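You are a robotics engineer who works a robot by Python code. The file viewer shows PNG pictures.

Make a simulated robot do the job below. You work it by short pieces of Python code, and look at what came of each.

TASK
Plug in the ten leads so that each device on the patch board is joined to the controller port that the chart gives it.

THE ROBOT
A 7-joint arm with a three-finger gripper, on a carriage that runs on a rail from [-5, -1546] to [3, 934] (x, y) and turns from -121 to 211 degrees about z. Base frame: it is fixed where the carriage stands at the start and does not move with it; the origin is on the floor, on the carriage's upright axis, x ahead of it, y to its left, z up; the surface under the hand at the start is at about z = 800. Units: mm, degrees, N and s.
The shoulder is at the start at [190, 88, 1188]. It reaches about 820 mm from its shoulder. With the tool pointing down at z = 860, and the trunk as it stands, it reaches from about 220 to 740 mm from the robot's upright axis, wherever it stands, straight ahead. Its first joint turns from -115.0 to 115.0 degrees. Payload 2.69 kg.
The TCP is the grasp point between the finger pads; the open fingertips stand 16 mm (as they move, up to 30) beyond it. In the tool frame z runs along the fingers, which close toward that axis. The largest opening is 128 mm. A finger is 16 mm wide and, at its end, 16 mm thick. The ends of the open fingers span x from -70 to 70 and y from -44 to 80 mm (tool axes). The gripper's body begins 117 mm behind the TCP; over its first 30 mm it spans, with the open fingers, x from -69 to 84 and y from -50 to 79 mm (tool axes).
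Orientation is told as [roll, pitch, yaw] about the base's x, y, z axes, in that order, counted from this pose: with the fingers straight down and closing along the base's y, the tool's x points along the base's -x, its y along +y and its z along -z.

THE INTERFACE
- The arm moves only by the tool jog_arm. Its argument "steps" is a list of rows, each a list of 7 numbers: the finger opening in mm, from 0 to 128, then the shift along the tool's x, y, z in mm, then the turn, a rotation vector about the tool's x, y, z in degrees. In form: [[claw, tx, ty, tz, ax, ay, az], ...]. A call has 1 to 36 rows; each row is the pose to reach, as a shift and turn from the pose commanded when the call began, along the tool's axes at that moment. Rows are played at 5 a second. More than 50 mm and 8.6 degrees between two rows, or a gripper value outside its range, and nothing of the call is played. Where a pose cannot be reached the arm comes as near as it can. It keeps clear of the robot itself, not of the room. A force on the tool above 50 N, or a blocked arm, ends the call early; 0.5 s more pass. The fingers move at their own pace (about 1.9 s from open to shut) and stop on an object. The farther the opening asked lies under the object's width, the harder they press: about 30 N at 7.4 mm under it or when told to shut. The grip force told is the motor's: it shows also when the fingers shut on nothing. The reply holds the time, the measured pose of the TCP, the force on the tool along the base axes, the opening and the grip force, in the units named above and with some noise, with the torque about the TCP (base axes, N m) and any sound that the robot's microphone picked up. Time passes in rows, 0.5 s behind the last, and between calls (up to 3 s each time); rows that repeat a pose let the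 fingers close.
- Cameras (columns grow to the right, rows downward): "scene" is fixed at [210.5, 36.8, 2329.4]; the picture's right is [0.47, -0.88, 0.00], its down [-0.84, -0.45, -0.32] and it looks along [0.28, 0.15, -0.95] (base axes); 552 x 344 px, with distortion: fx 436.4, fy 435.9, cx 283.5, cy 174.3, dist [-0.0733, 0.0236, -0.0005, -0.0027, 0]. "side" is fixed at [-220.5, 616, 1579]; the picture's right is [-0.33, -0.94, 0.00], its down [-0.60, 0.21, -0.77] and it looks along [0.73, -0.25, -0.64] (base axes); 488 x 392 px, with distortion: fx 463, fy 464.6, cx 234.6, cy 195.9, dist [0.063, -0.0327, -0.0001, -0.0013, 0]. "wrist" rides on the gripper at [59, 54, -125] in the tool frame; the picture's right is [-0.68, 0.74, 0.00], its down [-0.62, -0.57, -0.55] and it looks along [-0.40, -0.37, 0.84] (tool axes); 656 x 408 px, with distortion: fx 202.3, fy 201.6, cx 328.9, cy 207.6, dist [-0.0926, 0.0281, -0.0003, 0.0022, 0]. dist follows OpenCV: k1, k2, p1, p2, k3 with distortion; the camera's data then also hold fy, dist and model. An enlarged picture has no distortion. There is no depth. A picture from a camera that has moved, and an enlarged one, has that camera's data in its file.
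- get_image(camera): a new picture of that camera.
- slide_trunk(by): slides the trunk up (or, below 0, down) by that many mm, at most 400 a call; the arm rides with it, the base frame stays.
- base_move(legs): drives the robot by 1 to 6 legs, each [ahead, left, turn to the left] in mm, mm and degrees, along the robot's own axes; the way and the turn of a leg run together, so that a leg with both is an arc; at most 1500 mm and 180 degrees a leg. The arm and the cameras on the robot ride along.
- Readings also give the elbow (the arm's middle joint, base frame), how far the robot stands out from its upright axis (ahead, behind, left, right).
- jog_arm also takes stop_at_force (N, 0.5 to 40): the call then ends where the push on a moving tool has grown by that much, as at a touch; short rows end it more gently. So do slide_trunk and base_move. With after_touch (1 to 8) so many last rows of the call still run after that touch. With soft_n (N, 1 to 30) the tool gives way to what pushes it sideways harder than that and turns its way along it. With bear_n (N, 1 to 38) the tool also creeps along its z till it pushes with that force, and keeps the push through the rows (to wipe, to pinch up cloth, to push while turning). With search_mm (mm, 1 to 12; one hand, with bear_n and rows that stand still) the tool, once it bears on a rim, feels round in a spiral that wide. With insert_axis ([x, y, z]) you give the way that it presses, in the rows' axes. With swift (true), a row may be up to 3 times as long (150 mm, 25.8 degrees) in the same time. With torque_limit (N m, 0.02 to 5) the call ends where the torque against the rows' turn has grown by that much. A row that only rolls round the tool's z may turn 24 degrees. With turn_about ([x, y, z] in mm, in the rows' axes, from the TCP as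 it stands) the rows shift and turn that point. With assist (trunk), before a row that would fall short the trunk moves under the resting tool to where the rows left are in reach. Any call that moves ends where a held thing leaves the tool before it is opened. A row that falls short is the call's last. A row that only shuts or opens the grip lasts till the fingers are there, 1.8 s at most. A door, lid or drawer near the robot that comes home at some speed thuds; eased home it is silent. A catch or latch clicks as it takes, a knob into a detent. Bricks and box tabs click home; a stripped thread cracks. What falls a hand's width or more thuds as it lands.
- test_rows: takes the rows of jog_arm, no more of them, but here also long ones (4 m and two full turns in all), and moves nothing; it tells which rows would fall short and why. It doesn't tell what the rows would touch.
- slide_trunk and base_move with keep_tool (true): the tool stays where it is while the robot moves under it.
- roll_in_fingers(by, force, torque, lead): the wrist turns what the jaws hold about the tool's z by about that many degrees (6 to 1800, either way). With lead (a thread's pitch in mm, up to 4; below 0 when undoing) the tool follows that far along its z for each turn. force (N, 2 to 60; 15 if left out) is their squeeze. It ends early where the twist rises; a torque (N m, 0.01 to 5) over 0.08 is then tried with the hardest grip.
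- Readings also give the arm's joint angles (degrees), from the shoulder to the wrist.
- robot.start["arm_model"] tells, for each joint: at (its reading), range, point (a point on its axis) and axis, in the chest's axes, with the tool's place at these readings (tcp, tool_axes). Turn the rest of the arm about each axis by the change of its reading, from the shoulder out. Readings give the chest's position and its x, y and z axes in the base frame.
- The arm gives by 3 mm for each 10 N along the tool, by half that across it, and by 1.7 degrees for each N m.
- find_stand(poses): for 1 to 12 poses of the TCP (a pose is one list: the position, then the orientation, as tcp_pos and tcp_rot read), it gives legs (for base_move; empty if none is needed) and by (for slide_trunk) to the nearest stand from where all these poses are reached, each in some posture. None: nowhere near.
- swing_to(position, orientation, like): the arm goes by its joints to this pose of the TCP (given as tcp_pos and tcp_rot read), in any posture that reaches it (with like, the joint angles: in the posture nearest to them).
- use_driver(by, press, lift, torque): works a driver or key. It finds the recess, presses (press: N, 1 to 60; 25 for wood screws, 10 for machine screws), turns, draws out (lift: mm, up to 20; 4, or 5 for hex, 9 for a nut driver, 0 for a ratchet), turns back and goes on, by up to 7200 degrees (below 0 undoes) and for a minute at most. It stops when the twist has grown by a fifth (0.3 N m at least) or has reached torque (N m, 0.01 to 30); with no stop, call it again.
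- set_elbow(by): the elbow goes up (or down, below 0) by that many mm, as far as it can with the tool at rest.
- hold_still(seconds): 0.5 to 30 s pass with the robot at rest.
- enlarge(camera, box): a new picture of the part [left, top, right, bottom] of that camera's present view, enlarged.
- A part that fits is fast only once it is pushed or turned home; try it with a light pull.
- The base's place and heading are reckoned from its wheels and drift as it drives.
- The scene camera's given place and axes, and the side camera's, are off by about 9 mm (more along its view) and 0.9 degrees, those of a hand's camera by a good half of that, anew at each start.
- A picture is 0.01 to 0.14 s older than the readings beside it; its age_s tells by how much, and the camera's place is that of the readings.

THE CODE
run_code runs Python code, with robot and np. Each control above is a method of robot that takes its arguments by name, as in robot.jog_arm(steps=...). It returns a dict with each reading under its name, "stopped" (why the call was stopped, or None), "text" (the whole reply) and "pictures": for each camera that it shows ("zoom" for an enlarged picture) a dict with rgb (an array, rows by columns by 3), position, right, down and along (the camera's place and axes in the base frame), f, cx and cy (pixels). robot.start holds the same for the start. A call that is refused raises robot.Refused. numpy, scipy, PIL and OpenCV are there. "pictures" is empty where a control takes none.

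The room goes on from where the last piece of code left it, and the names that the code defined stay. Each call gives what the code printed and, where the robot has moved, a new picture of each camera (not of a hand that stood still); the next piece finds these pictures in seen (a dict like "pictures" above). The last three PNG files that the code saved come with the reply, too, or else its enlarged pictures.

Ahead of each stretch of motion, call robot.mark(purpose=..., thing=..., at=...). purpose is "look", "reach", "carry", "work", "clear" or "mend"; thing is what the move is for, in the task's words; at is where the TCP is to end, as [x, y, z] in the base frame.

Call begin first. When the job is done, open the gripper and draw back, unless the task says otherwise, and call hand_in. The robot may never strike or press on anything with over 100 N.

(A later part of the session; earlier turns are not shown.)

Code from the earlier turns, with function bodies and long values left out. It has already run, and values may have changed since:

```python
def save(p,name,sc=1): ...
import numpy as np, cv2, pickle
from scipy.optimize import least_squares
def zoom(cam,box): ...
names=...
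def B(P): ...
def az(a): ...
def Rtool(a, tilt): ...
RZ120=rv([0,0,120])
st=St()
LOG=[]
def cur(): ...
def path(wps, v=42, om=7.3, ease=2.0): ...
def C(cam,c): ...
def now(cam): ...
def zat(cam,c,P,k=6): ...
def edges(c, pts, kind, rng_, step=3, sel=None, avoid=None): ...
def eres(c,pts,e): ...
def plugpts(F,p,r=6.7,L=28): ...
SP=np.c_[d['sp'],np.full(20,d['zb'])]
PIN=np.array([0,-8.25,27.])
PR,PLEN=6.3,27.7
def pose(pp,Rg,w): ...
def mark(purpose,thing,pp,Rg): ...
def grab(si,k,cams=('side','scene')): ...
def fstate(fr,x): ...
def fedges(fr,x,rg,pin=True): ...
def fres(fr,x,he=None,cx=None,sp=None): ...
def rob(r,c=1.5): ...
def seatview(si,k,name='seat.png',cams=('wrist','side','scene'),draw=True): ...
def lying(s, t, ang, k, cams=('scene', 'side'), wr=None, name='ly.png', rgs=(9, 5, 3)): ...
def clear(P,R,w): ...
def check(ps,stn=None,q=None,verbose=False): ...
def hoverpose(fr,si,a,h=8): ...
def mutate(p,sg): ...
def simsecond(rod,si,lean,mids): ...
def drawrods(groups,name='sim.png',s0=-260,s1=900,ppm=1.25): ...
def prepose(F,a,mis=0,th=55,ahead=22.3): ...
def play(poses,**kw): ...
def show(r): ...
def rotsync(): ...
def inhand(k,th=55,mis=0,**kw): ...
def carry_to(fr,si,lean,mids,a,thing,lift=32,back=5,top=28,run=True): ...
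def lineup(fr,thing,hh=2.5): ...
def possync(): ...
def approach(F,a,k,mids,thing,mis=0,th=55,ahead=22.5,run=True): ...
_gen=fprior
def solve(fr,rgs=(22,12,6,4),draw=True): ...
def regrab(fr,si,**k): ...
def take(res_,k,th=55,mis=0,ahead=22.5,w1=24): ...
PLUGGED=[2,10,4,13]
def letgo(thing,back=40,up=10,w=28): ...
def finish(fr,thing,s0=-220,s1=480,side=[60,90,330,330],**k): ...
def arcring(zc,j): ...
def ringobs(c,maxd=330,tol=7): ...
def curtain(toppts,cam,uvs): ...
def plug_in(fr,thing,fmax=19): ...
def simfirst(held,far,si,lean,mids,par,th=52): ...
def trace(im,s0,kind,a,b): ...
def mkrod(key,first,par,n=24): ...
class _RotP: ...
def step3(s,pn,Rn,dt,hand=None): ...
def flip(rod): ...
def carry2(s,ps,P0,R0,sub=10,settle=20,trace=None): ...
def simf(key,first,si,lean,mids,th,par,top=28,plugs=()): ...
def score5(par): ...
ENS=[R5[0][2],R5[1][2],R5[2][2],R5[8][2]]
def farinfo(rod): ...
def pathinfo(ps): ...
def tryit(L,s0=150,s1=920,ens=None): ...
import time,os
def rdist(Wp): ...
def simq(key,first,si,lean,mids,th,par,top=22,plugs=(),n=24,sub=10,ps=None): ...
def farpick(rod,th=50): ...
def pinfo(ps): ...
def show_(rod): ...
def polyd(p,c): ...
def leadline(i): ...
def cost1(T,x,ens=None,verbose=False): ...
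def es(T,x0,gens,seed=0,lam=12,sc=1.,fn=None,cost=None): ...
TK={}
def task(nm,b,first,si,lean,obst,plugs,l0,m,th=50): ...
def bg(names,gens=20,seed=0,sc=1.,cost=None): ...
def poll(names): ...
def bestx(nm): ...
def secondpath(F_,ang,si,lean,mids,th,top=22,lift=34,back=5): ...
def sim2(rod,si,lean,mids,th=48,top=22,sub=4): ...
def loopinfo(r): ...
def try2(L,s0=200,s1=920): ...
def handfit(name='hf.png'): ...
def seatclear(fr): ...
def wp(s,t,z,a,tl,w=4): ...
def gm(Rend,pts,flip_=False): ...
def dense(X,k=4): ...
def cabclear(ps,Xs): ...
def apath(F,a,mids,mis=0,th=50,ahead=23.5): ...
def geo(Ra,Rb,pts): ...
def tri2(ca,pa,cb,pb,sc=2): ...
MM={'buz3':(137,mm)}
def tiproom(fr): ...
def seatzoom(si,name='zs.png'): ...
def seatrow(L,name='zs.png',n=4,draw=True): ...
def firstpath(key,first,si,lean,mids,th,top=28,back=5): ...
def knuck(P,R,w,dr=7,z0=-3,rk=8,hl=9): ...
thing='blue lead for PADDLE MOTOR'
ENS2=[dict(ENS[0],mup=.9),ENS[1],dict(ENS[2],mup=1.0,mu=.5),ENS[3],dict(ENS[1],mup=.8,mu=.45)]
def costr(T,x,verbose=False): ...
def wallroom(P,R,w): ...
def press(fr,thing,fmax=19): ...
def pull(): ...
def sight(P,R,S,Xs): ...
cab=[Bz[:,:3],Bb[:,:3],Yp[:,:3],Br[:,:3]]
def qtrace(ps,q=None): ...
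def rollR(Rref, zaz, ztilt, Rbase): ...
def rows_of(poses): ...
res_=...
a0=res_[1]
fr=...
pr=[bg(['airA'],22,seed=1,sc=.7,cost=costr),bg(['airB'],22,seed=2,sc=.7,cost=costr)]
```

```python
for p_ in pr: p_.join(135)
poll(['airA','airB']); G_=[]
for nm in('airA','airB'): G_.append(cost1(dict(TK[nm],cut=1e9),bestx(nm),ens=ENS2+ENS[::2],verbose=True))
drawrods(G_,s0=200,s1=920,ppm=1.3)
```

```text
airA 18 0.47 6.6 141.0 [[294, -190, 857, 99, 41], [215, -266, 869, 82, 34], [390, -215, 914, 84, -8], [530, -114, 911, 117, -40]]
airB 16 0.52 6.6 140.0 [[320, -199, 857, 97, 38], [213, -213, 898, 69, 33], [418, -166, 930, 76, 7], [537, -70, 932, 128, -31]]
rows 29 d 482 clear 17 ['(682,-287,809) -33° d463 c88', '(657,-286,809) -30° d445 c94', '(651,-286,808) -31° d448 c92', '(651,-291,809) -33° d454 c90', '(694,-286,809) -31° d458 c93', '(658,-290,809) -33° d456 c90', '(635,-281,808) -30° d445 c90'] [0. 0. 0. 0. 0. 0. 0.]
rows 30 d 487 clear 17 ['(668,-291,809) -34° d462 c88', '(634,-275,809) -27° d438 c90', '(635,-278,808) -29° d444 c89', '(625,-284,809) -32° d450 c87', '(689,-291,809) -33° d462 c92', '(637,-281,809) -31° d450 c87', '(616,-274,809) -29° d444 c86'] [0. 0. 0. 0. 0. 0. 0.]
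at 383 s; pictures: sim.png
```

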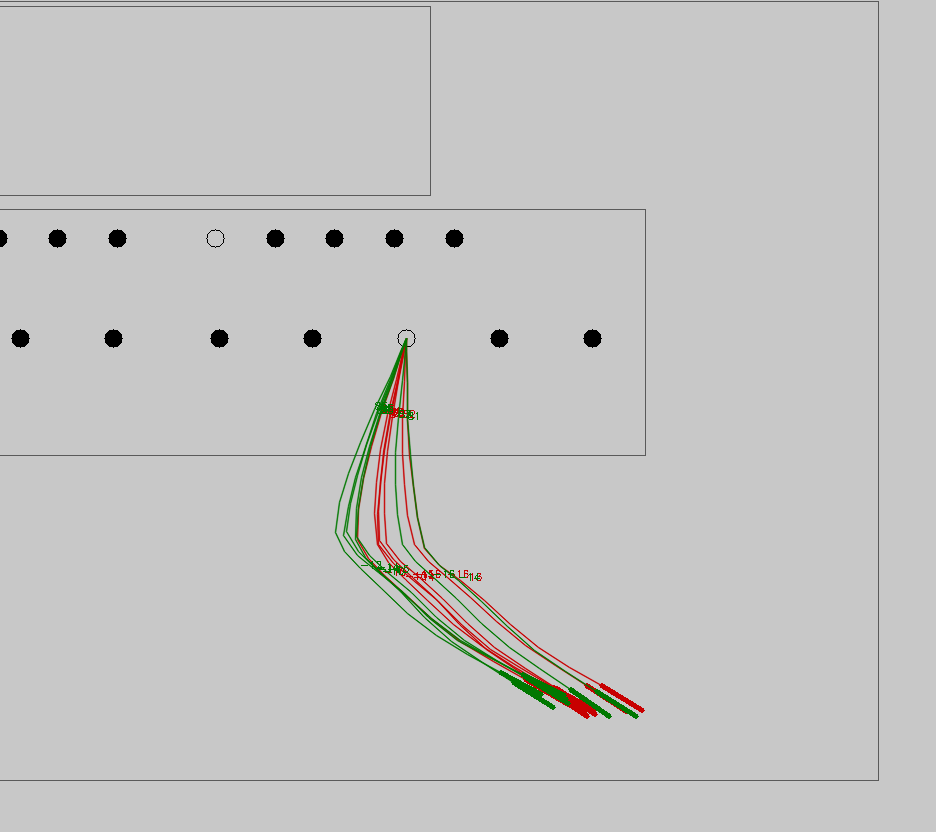

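```python
for p_ in pr:
    if p_.is_alive(): p_.terminate()
thing='blue lead for AIR VALVE'; MM['air']=(141,[tuple(float(v) for v in r) for r in bestx('airB')[1:].reshape(-1,5).round(0)])
F,a0,_=lying(349,-294,180,'b',cams=('scene','side'),name=None)
pp,Rg=cur(); print(B(pp)); b_=B(pp-30*Rg[:,2])[0]
m1=[(*b_,Rg,None)]+gm(Rtool(a0,45),[(478,-55,955,.12),(455,-180,935,.5),(430,-272,895,.85)])
ps=apath(F,a0,m1,th=50); print(qtrace(ps)[:,5].round(0),cabclear(ps,cab))
res_=approach(F,a0,'b',m1,thing,th=50,ahead=23.6)
```

```text
plug front [ 348.89 -293.98  807.01] heading 179.5 az 108.7 pitch 0.6 [63, 42]
[[464.58  47.86 911.78]]
turn 118.0 about tool z 102.0
[31. 33. 36. 39. 44. 48. 53. 58. 63. 67. 71. 75. 78. 80. 82. 84. 84. 84. 83. 83.] [3, 26, 55, 82, 100, 116, 130, 144, 157, 170, 184, 198, 210, 221, 231, 241, 235, 226, 215, 210]
20 rows; ik err 0.0 q end [10. 11. 55. 98. 15. 83. 29.] min [  5.  -6.  29.  74.   6.  31. -38.] max [10. 11. 55. 98. 40. 84. 33.] max step 8.0 {'table': (22, 19), 'board': (51, 0), 'dev': (47, 0), 'chart': (94, 0), 'plugs': (26, 0)}
   grasp ik 0.0 [ 8. 12. 57. 99. 19. 79. 28.] {'table': 2, 'board': 133, 'dev': 160, 'chart': 305, 'plugs': 197}
t 387.5 stop - P [514.7, 125.2, 853.7] F [-0.6, 1.1, -0.6] w 28.1 g 0.1 q [9.5, 11.0, 55.0, 97.0, 14.9, 83.6, 28.8] chest [-0.1, 86.6, 1085.7] []
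    err [ 0.21 -0.5   0.55] [0.25 0.23 0.22]
plug [ 348.95 -293.8   806.85] moved [ 0.18  0.01 -0.16] az 108.1 pitch 0.5 tool-cmd [ 1.19  1.92 -0.25] [-0.16  0.52  0.25] [64, 25, 28] [122, 85, 41]
at 387 s; pictures: scene, wrist, side, free.png
```

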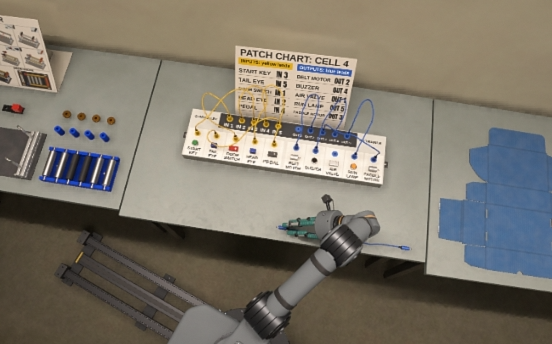

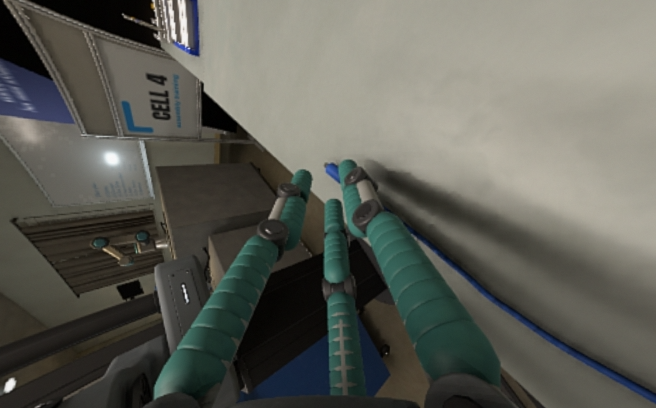

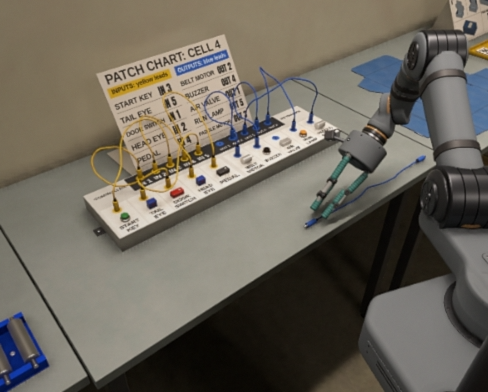

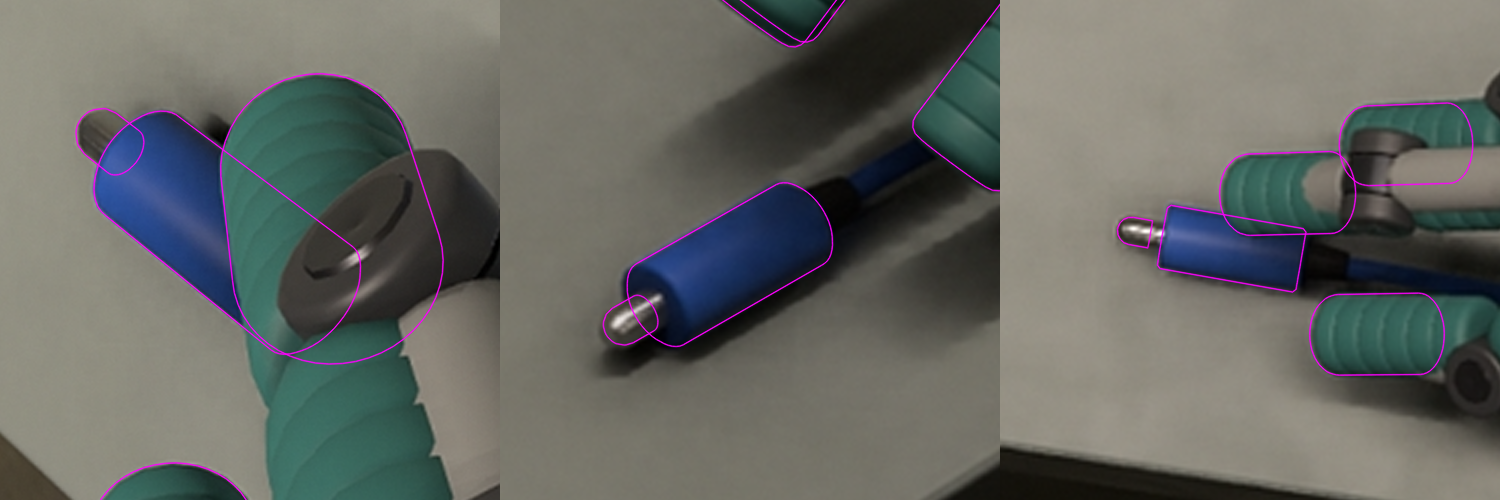

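```python
zs4=C('side',zoom('side',[185,50,325,162])); zc4=C('scene',zoom('scene',[270,85,390,160])); save(zs4,'zs.png',2); save(zc4,'zc.png',2)
a0=res_[1]; fr=take(res_,'b',th=50,ahead=23.6)
if fr:
    fr1=fr; fr=carry_to(fr,7,141,MM['air'][1],a0,thing,top=22)
    if fr: seatclear(fr); print(tiproom(fr))
```

```text
t 390.0 stop stopped in row 9: the force on the tool changed by as much as was aske P [510.6, 136.6, 832.6] F [-1.5, 0.2, 0.5] w 24.7 g 0.0 q [8.2, 11.7, 57.5, 98.2, 17.8, 79.7, 27.8] chest [0.0, 86.6, 1085.7] []
touch at pinch z 808.5, plug axis 806.8
t 390.9 stop - P [510.8, 135.0, 833.0] F [0.3, 0.1, 1.0] w 16.5 g 29.8 q [8.2, 11.7, 57.7, 98.1, 17.8, 79.7, 27.8] chest [0.0, 86.6, 1085.7] []
    err [ 0.79 -3.69  2.01] [0.16 0.27 0.22]
tool-given [ 1.06  2.19 -0.15 -0.39  0.25 -0.24] | in hand: side 0.2 up -1.9 ahead 25.9 pitch 4.2 yaw -0.0 dw -1.9 | rings 0 False med res 0.32 [[63, 33], [13, 10], [21, 0]]
27 rows; ik err 0.1 q end [-14.   0.  56.  66. -61.  50. 102.] min [-24.   0.  20.  62. -61.  39.  29.] max [  8.  18.  56. 128.  49.  81. 113.] max step 22.0 {'table': (14, 0), 'board': (28, 26), 'dev': (15, 26), 'chart': (110, 26), 'plugs': (29, 26)}
   seated: {'table': 51, 'board': 7, 'dev': 6, 'chart': 97, 'plugs': 24}
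t 396.8 stop - P [809.8, 134.3, 902.8] F [-1.0, 0.0, 0.8] w 16.5 g 29.6 q [-15.8, 1.8, 56.5, 65.4, -60.6, 49.9, 101.4] chest [0.0, 86.7, 1085.7] []
    err [ 0.65 -0.15 -1.52] [0.19 0.13 0.34]
tool-given [-1.37  2.96  0.37  0.32  0.11 -0.02] | in hand: side -0.4 up -3.3 ahead 25.8 pitch 7.6 yaw 0.9 dw -2.2 | rings 3 True med res 0.36 [[54, 27], [10, 3], [5, 0]]
tip-socket [-1.34  4.13  7.56] lean deg [-3.39  1.92] | tool-cmd [-0.78  3.08 -0.71] [0.57 0.21 0.26]
seated {'table': 50.2, 'board': 5.9, 'dev': 3.8, 'chart': 98.7, 'plugs': 26.6} reach [463.]
4.567731635469311
at 397 s; pictures: scene, wrist, side, zs.png, zc.png, fit.png
```

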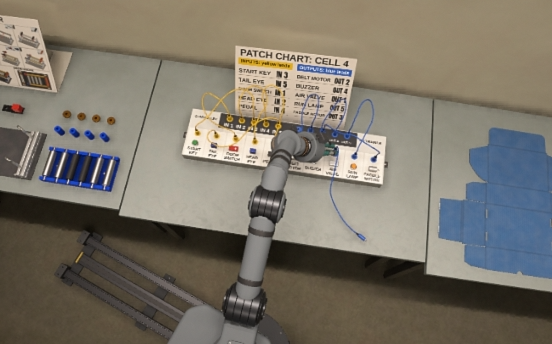

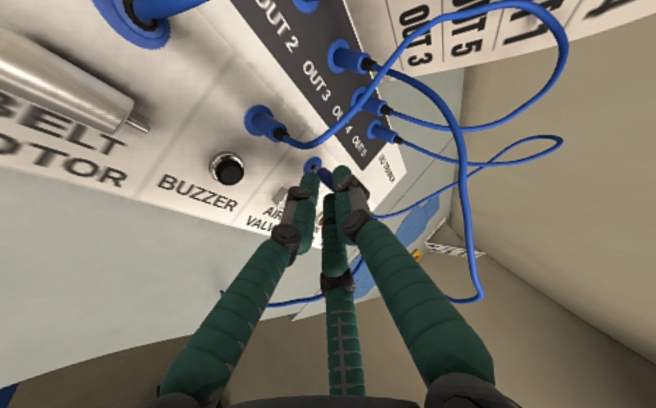

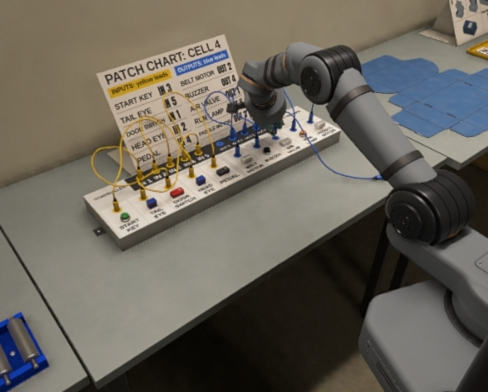

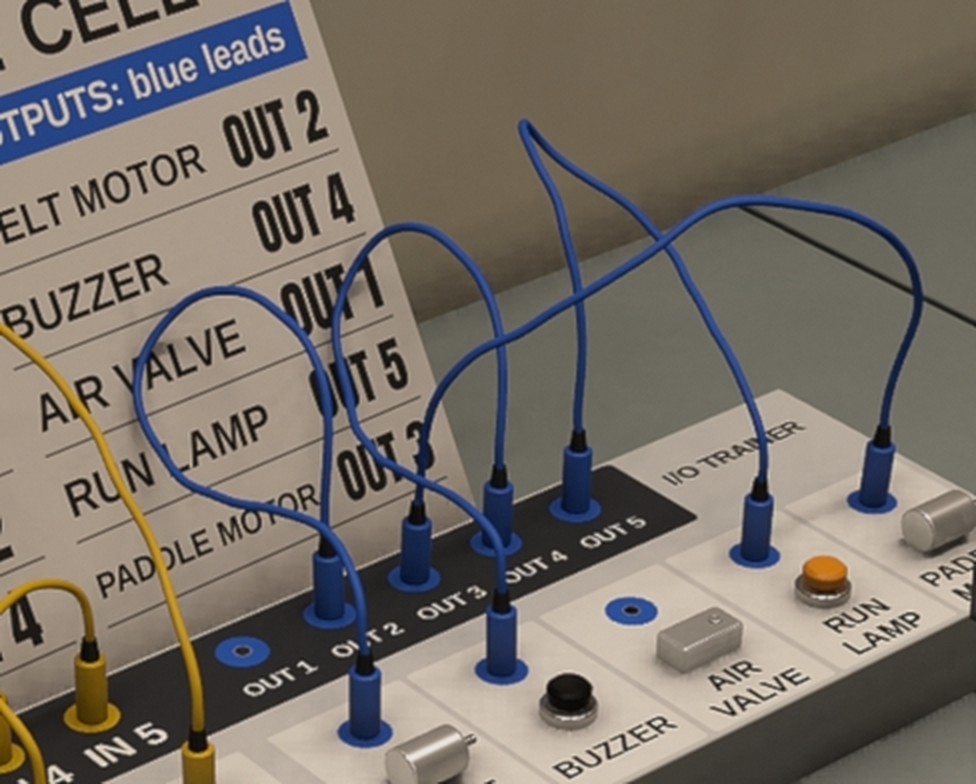

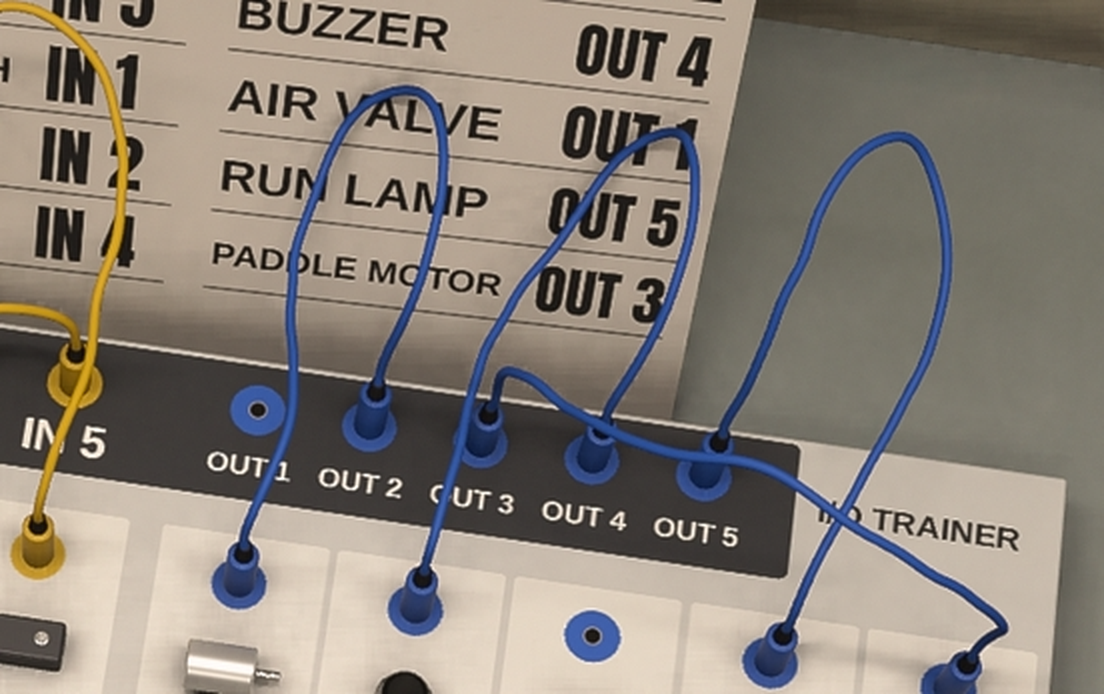

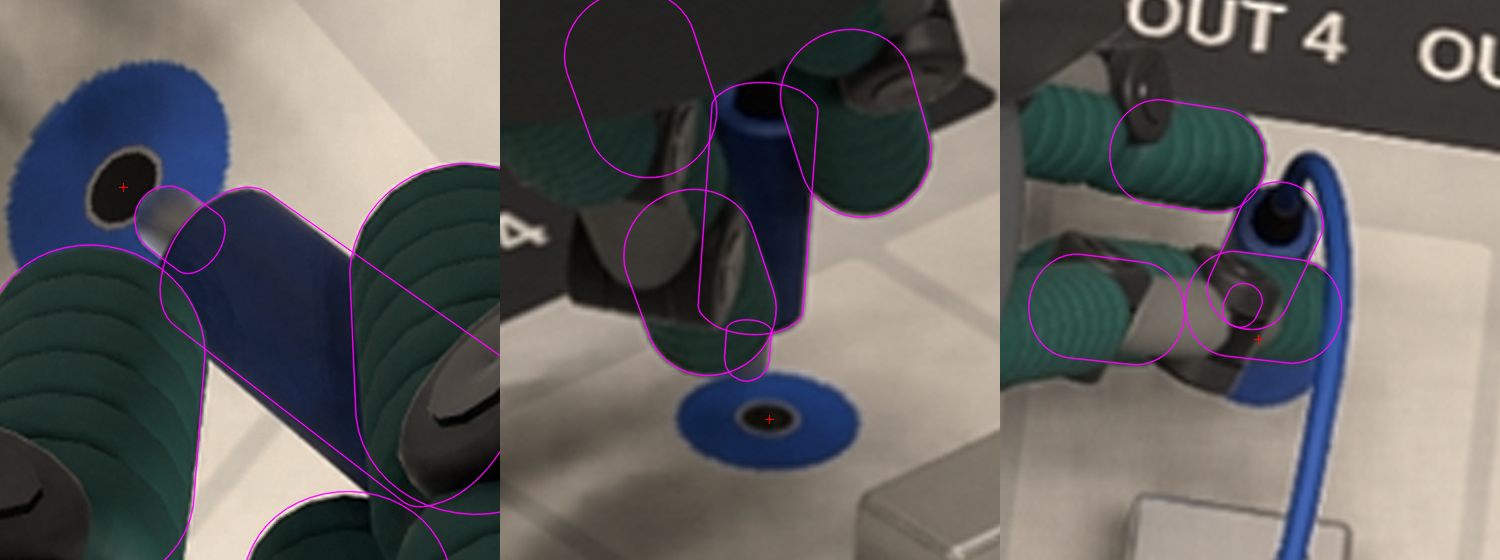

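```python
f2,ok=finish(fr,thing,s0=250,s1=920,side=[150,40,420,260])
```

```text
t 397.7 stop - P [807.2, 131.1, 897.1] F [-0.6, -0.5, -0.7] w 16.5 g 29.9 q [-17.5, 3.2, 55.6, 72.5, -70.8, 45.3, 115.4] chest [-0.1, 86.6, 1085.7] []
    err [-0.33 -0.89 -0.71] [0.42 0.23 0.06]
tool-given [-0.9   3.06 -0.66  0.17 -0.04  0.01] | in hand: side -0.8 up -3.2 ahead 25.8 pitch 7.3 yaw 1.5 dw -2.3 | rings 4 True med res 0.31 [[17, 26], [9, 0], [12, 0]]
tip-socket [-1.12 -1.08  2.7 ] lean deg [-0.12 -0.66] | tool-cmd [-1.92  2.17 -0.9 ] [0.51 0.13 0.14]
t 400.3 stop stopped in row 11: the force on the tool changed by as much as was ask P [805.6, 132.9, 882.3] F [-1.6, 0.3, -0.4] w 3.9 g 0.3 q [-18.0, 3.7, 56.7, 74.9, -75.7, 42.4, 123.1] chest [0.9, 85.1, 1084.4] ['heard: snap']
    err [ 1.75  1.1  -0.65] [-0.13 -1.13  0.41]
t 401.7 stop stopped in row 3: the held thing left the tool; the commanded pose is  P [804.2, 131.9, 884.3] F [-0.4, 1.0, 0.2] w 3.9 g 0.6 q [-17.7, 3.5, 56.4, 74.0, -73.0, 43.2, 119.5] chest [1.2, 85.0, 1084.6] []
    err [0. 0. 0.] [0. 0. 0.]
1 rings; tool-cmd [ 0.47  2.1  -0.86] pinch over socket [-1.86 -0.73 24.09] depth if not slipped 10.7
snap True held True
t 403.3 stop - P [783.4, 147.1, 924.5] F [-0.6, 1.1, 0.4] w 27.8 g 0.0 q [-19.3, 3.0, 48.4, 80.6, -71.8, 45.6, 118.1] chest [1.3, 84.9, 1084.6] []
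    err [ 0.83 -1.34  0.89] [ 0. -0. -0.]
at 403 s; pictures: scene, wrist, side, a.png, top.png, side.png
```

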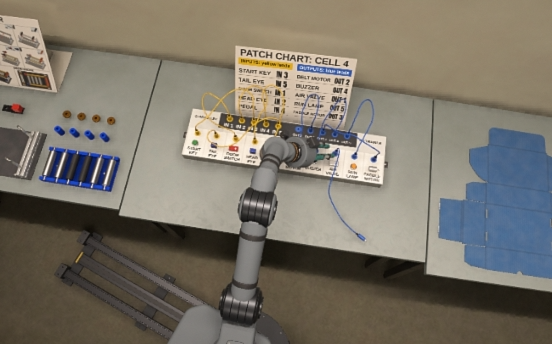

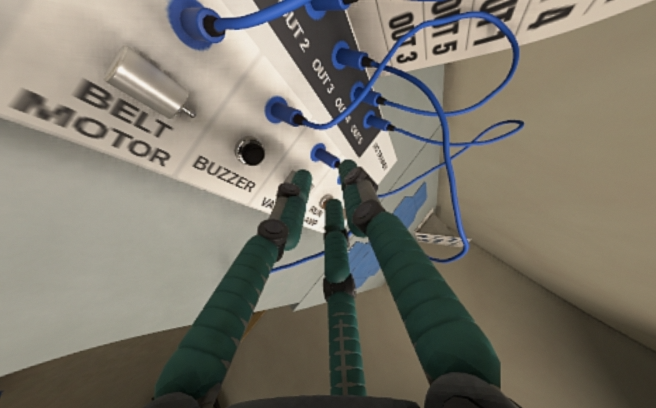

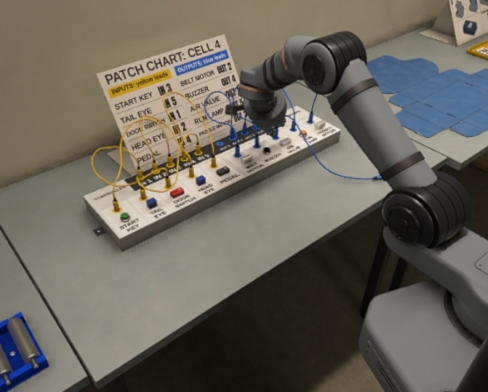

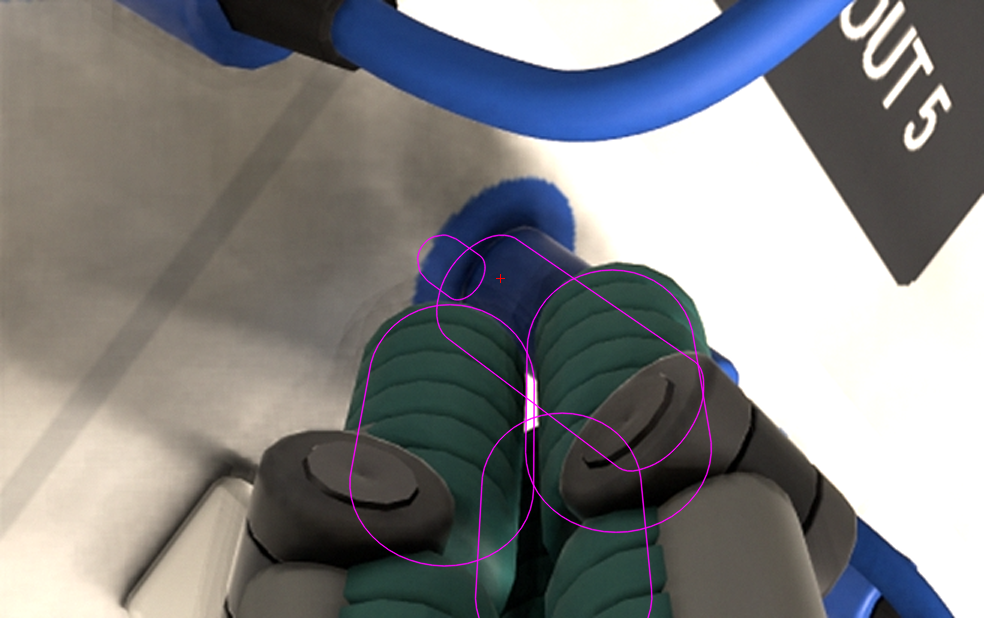

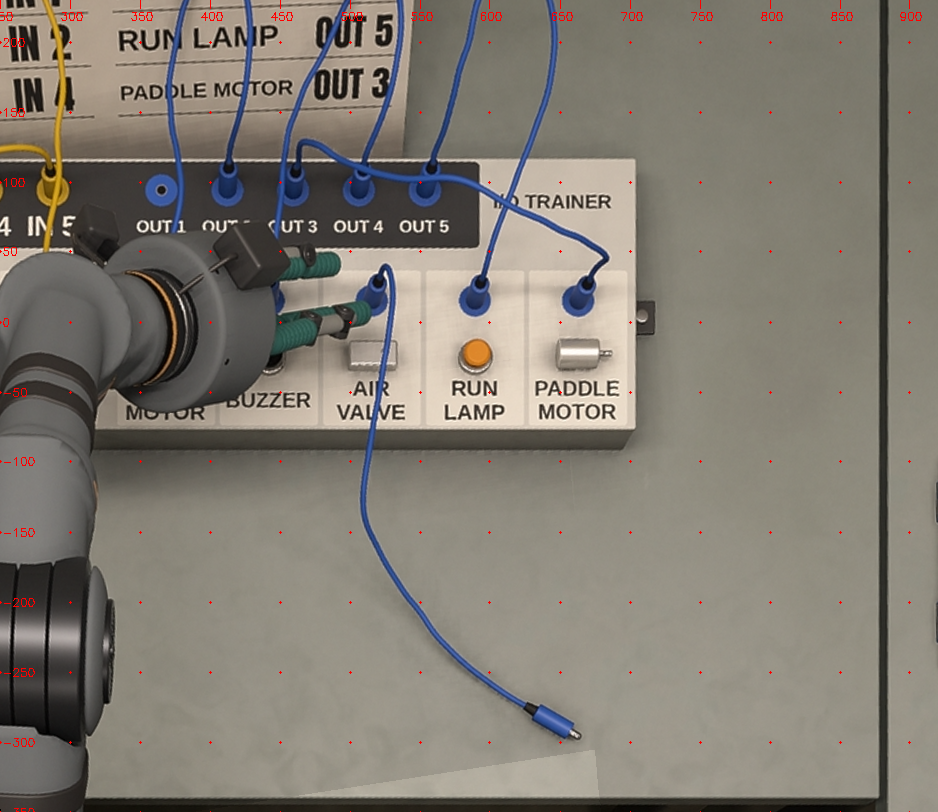

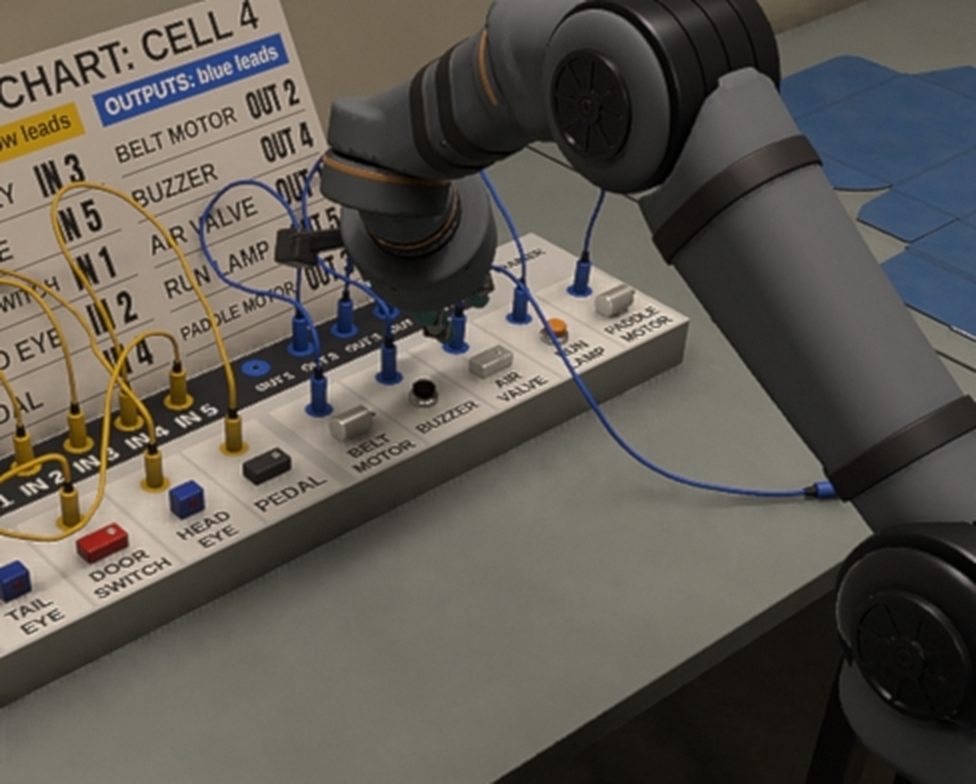

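```python
seatrow([7,6,8,9],'zs2.png'); seatview(7,'b',cams=('wrist','scene'))
def plugfit(si,cams=('side','scene'),wr=None):
    k='b' if si%10>=5 else 'y'; vs=[]
    for cam in cams:
        zz=[zat(cam,now(cam),SP[si]+[0,0,14],k=6) for _ in range(2)]; z=zz[0]; z['rgb']=np.mean([q['rgb'] for q in zz],0).astype(np.uint8); vs.append(C(cam,z))
    x=np.zeros(5)
    def st_(x): p=np.array([-x[3]/57.3,-x[4]/57.3,-1]); return SP[si]+x[:3],p/np.linalg.norm(p)
    for rg in(6,4,3):
        E=[edges(v,plugpts(*st_(x),PR,PLEN),k,rg,step=1.5,avoid='g') for v in vs]
        x=least_squares(lambda y:np.r_[rob(np.concatenate([eres(v,plugpts(*st_(y),PR,PLEN),e) for v,e in zip(vs,E)]),1),y[:2]/.25,y[2]/3,y[3:]/8],x).x
    return x,[len(e[0]) for e in E]
for si in(5,6,7,8,9,16,17): x,n=plugfit(si); print(names[si],x.round(2),n)
```

```text
BELT [0.03 0.09 0.44 1.21 0.02] [61, 0]
BUZZER [0.04 0.09 0.21 3.05 0.75] [60, 4]
AIR [-0.07  0.05 -3.94  3.81 -2.98] [52, 22]
RUN [0.06 0.11 0.13 0.42 0.02] [61, 25]
PADDLE [-0.06 -0.11 -0.03  0.54 -2.82] [66, 22]
OUT2 [ 0.01 -0.03  0.13  5.27  0.46] [27, 21]
OUT3 [-0.03 -0.07  0.05 -1.26 -1.4 ] [37, 14]
at 403 s; pictures: zs2.png, seat.png
```

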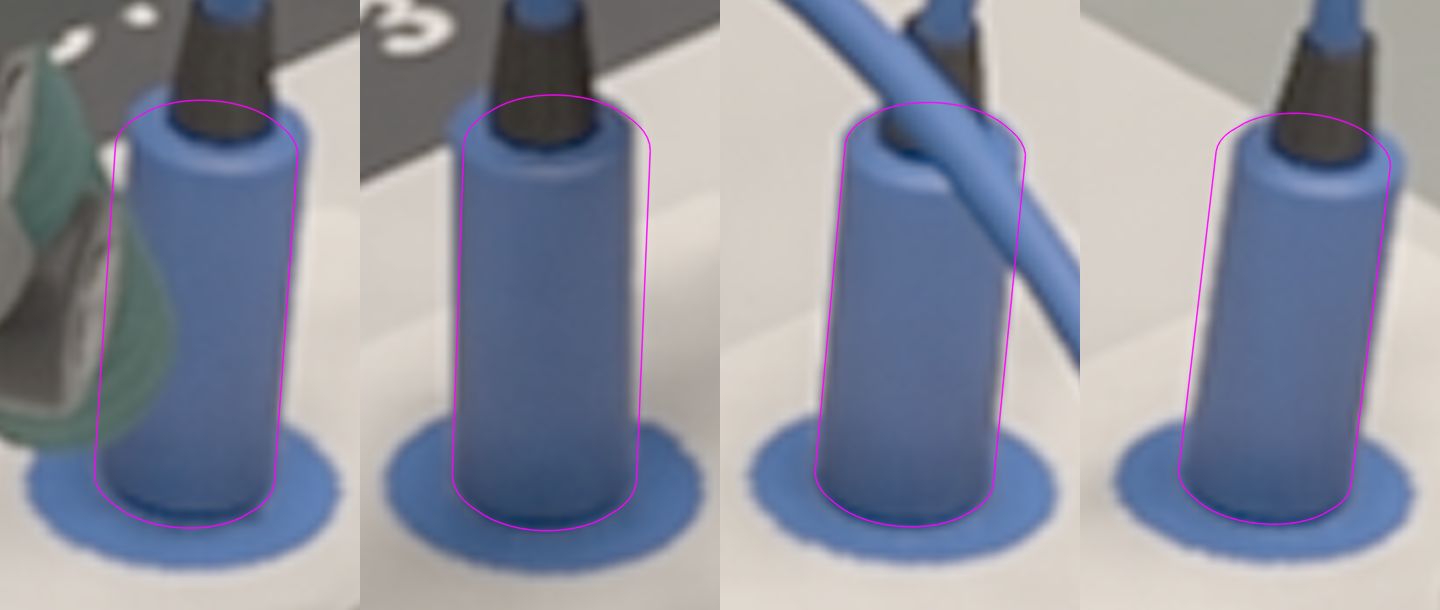

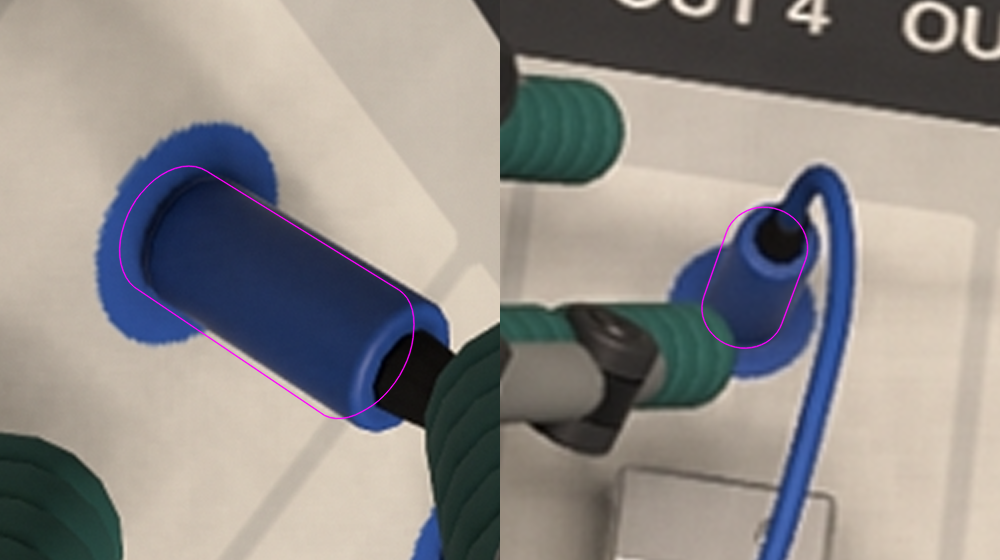

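```python
def handpose(si):
    f=grab(si,'b',cams=('side','scene')); f['rings'].pop(si,None); x=np.r_[np.zeros(6),0,0,23.5,0,0,-.3]; x[:3]=[-1,2.8,0]
    for rg in(8,5,4):
        fedges(f,x,rg,pin=False); f['ED']=[es[:3]+[None,None] for es in f['ED']]
        y=least_squares(lambda y:np.r_[rob(fres(f,np.r_[y[:6],x[6:11],y[6]]),1.5),_gen(np.r_[y[:6],x[6:]])[:6],(y[6]+.3)/1.],np.r_[x[:6],x[11]]).x; x[:6]=y[:6]; x[11]=y[6]
    f['x']=x; P,R=fstate(f,x)[:2]; print(len(f['rings']),'rings; tool-given',x[:6].round(2),'pinch over socket',(P+R@RZ120.T@PIN-SP[si]).round(2)); return f,P,R
PLUGGED.remove(7)
f4,P,R=handpose(7); st.P,st.R=P,R
Rg=Rtool(141,-39); tg=SP[7]+[0,0,23.6]+1.2*az(141)+np.array([.7,-.6,0])
ps=path([(tg-14*Rg[:,2]+[0,0,2],Rg,26),(tg,Rg,25)],v=16,ease=1); check(ps)
mark('mend',thing,tg,Rg); r=play(ps,stop_at_force=4)
f4,P,R=handpose(7); seatview(7,'b',cams=('wrist','side','scene'))
```

```text
3 rings; tool-given [-1.77  3.08  0.58  0.21  0.08  0.08] pinch over socket [-27.66  17.15  65.25]
5 rows; ik err 0.1 q end [-16.   3.  58.  66. -62.  48. 105.] min [-19.   2.  49.  66. -70.  46. 105.] max [-16.   3.  58.  79. -62.  48. 116.] max step 5.0 {'table': (46, 4), 'board': (1, 4), 'dev': (4, 3), 'chart': (92, 4), 'plugs': (21, 2)}
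t 405.7 stop - P [812.1, 131.0, 885.9] F [0.2, 0.6, 1.8] w 25.5 g 0.1 q [-15.9, 2.4, 58.8, 65.3, -62.0, 47.9, 104.3] chest [0.8, 85.0, 1084.7] []
    err [ 1.75 -2.19  1.31] [ 0.08 -0.2  -0.05]
3 rings; tool-given [-1.22  2.59 -0.17  0.01 -0.04  0.12] pinch over socket [ 0.04  0.95 25.05]
at 406 s; pictures: scene, wrist, side, seat.png
```

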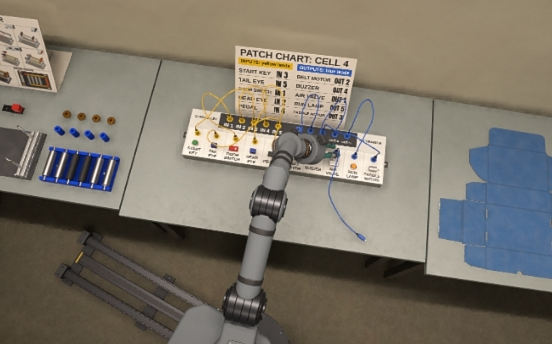

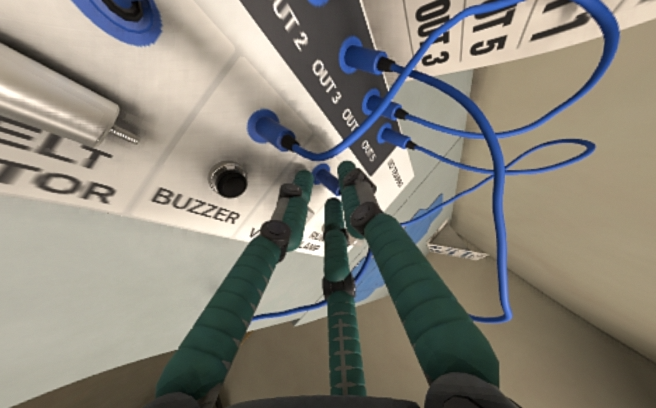

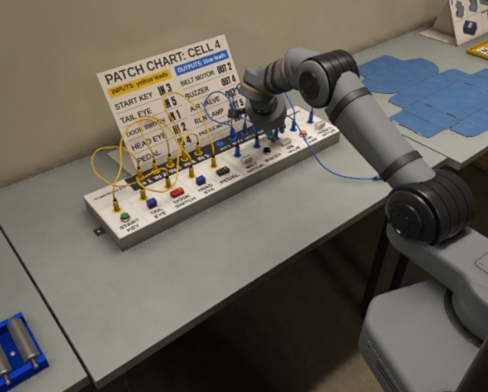

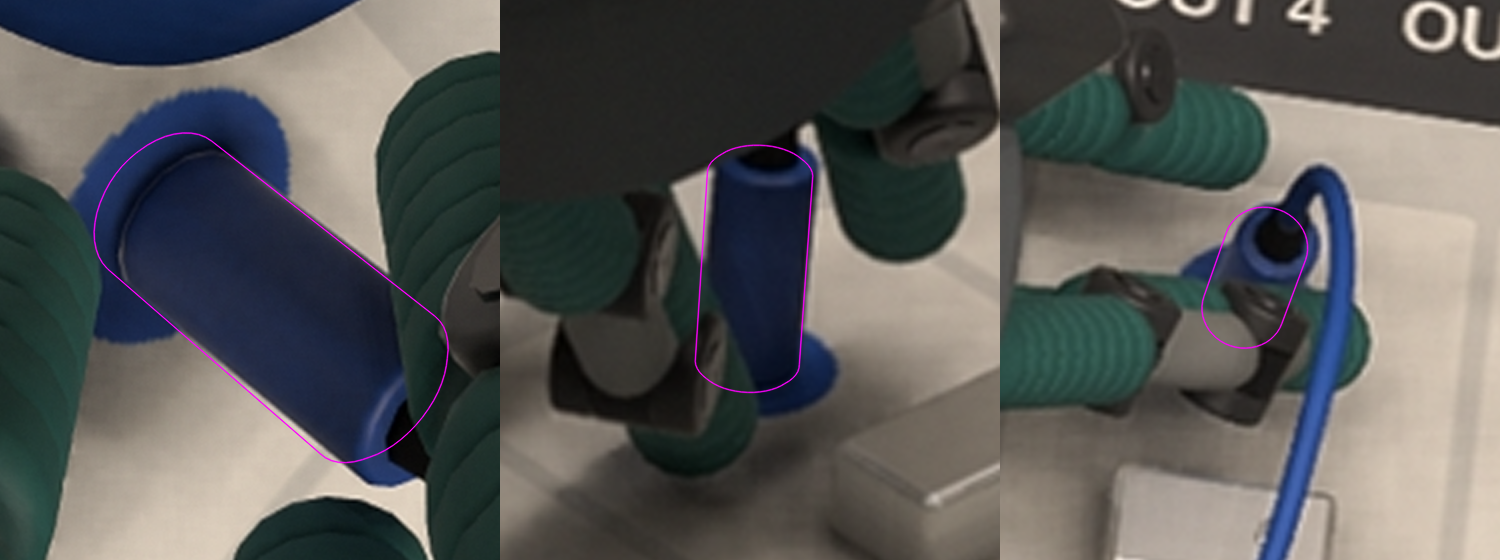

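```python
st.P,st.R=P,R; pp,Rg=cur(); d=np.array([1.3,-1.4,-.9])
r=play([pose(pp+d*[1,1,.2],Rg,21.5),pose(pp+d,Rg,4),pose(pp+d,Rg,4)])
f5=grab(7,'b'); f5['rings'].pop(7,None); f5['x'][:3]=[-1.3,2.7,0]; f5['x'][6:]=[0,-1.2,24.2,1,0,-1.8]; f5=solve(f5,rgs=(10,6,4,3))
```

```text
t 406.7 stop - P [814.3, 129.1, 883.7] F [-1.6, -1.3, 0.5] w 17.4 g 29.5 q [-15.7, 2.3, 59.5, 63.8, -61.4, 48.9, 102.6] chest [1.0, 84.8, 1084.6] []
    err [ 2.49 -3.41 -1.37] [-0.39  0.62 -0.14]
tool-given [-2.31  2.91  0.44 -0.01 -0.15  0.1 ] | in hand: side -0.1 up -0.2 ahead 22.1 pitch -1.4 yaw 3.5 dw -2.3 | rings 2 False med res 0.31 [[3, 0], [2, 0], [2, 0]]
tip-socket [ 2.46 -5.16 -7.28] lean deg [ 1.92 -6.33] | tool-cmd [-0.05 -1.15 -0.57] [-0.39  0.38  0.01]
at 407 s; pictures: scene, wrist, side, fit.png
```

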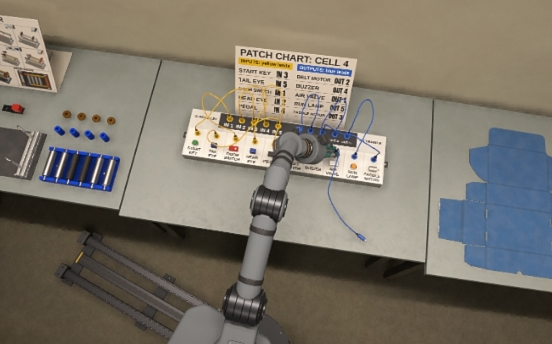

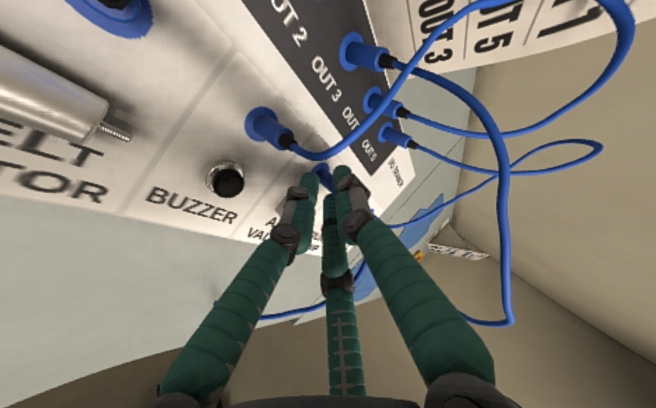

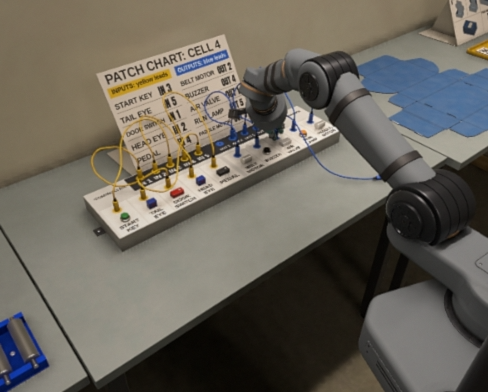

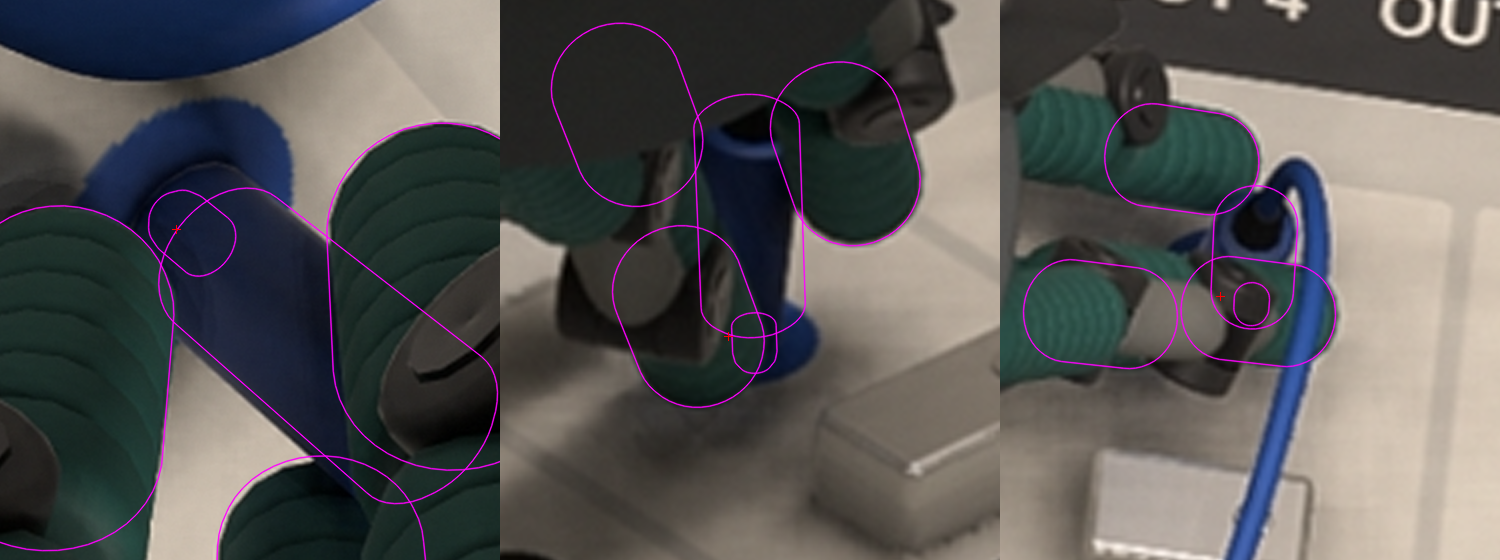

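```python
f4,P,R=handpose(7); st.P,st.R=P,R; pp,Rg=cur(); d=SP[7]+.6*az(141)-pp; d[2]=0; d=d*1.15; print(d)
P0=st.P+d; robot.mark(purpose='work',thing=thing,at=[round(float(v),1) for v in P0-[0,0,.7]])
rw=[(st.P+d*.5,st.R,4),(P0,st.R,4)]+[(P0+np.array([-.2,-.02,-1])*z,st.R,4) for z in np.arange(1,24,2.5)]
r=robot.jog_arm(steps=rows_of(rw),stop_at_force=16); st.r=r; LOG.append(r); show(r)
f4,P,R=handpose(7); seatview(7,'b',cams=('wrist','side','scene')); seatrow([7,6,8,9],'zs2.png')
```

```text
1 rings; tool-given [-2.06  2.82  0.15 -0.19  0.01  0.18] pinch over socket [ 1.41 -1.83 23.26]
[-2.16  2.54  0.  ]
t 408.8 stop stopped in row 8: the force on the tool changed by as much as was aske P [810.9, 130.8, 882.5] F [-2.3, -1.8, 3.4] w 16.4 g 30.1 q [-16.4, 2.5, 59.4, 65.1, -63.7, 48.3, 105.6] chest [0.5, 84.6, 1084.4] []
4 rings; tool-given [-1.11  2.94  0.54 -0.    0.02  0.03] pinch over socket [-0.16  0.67 23.02]
at 409 s; pictures: scene, wrist, side, seat.png, zs2.png
```

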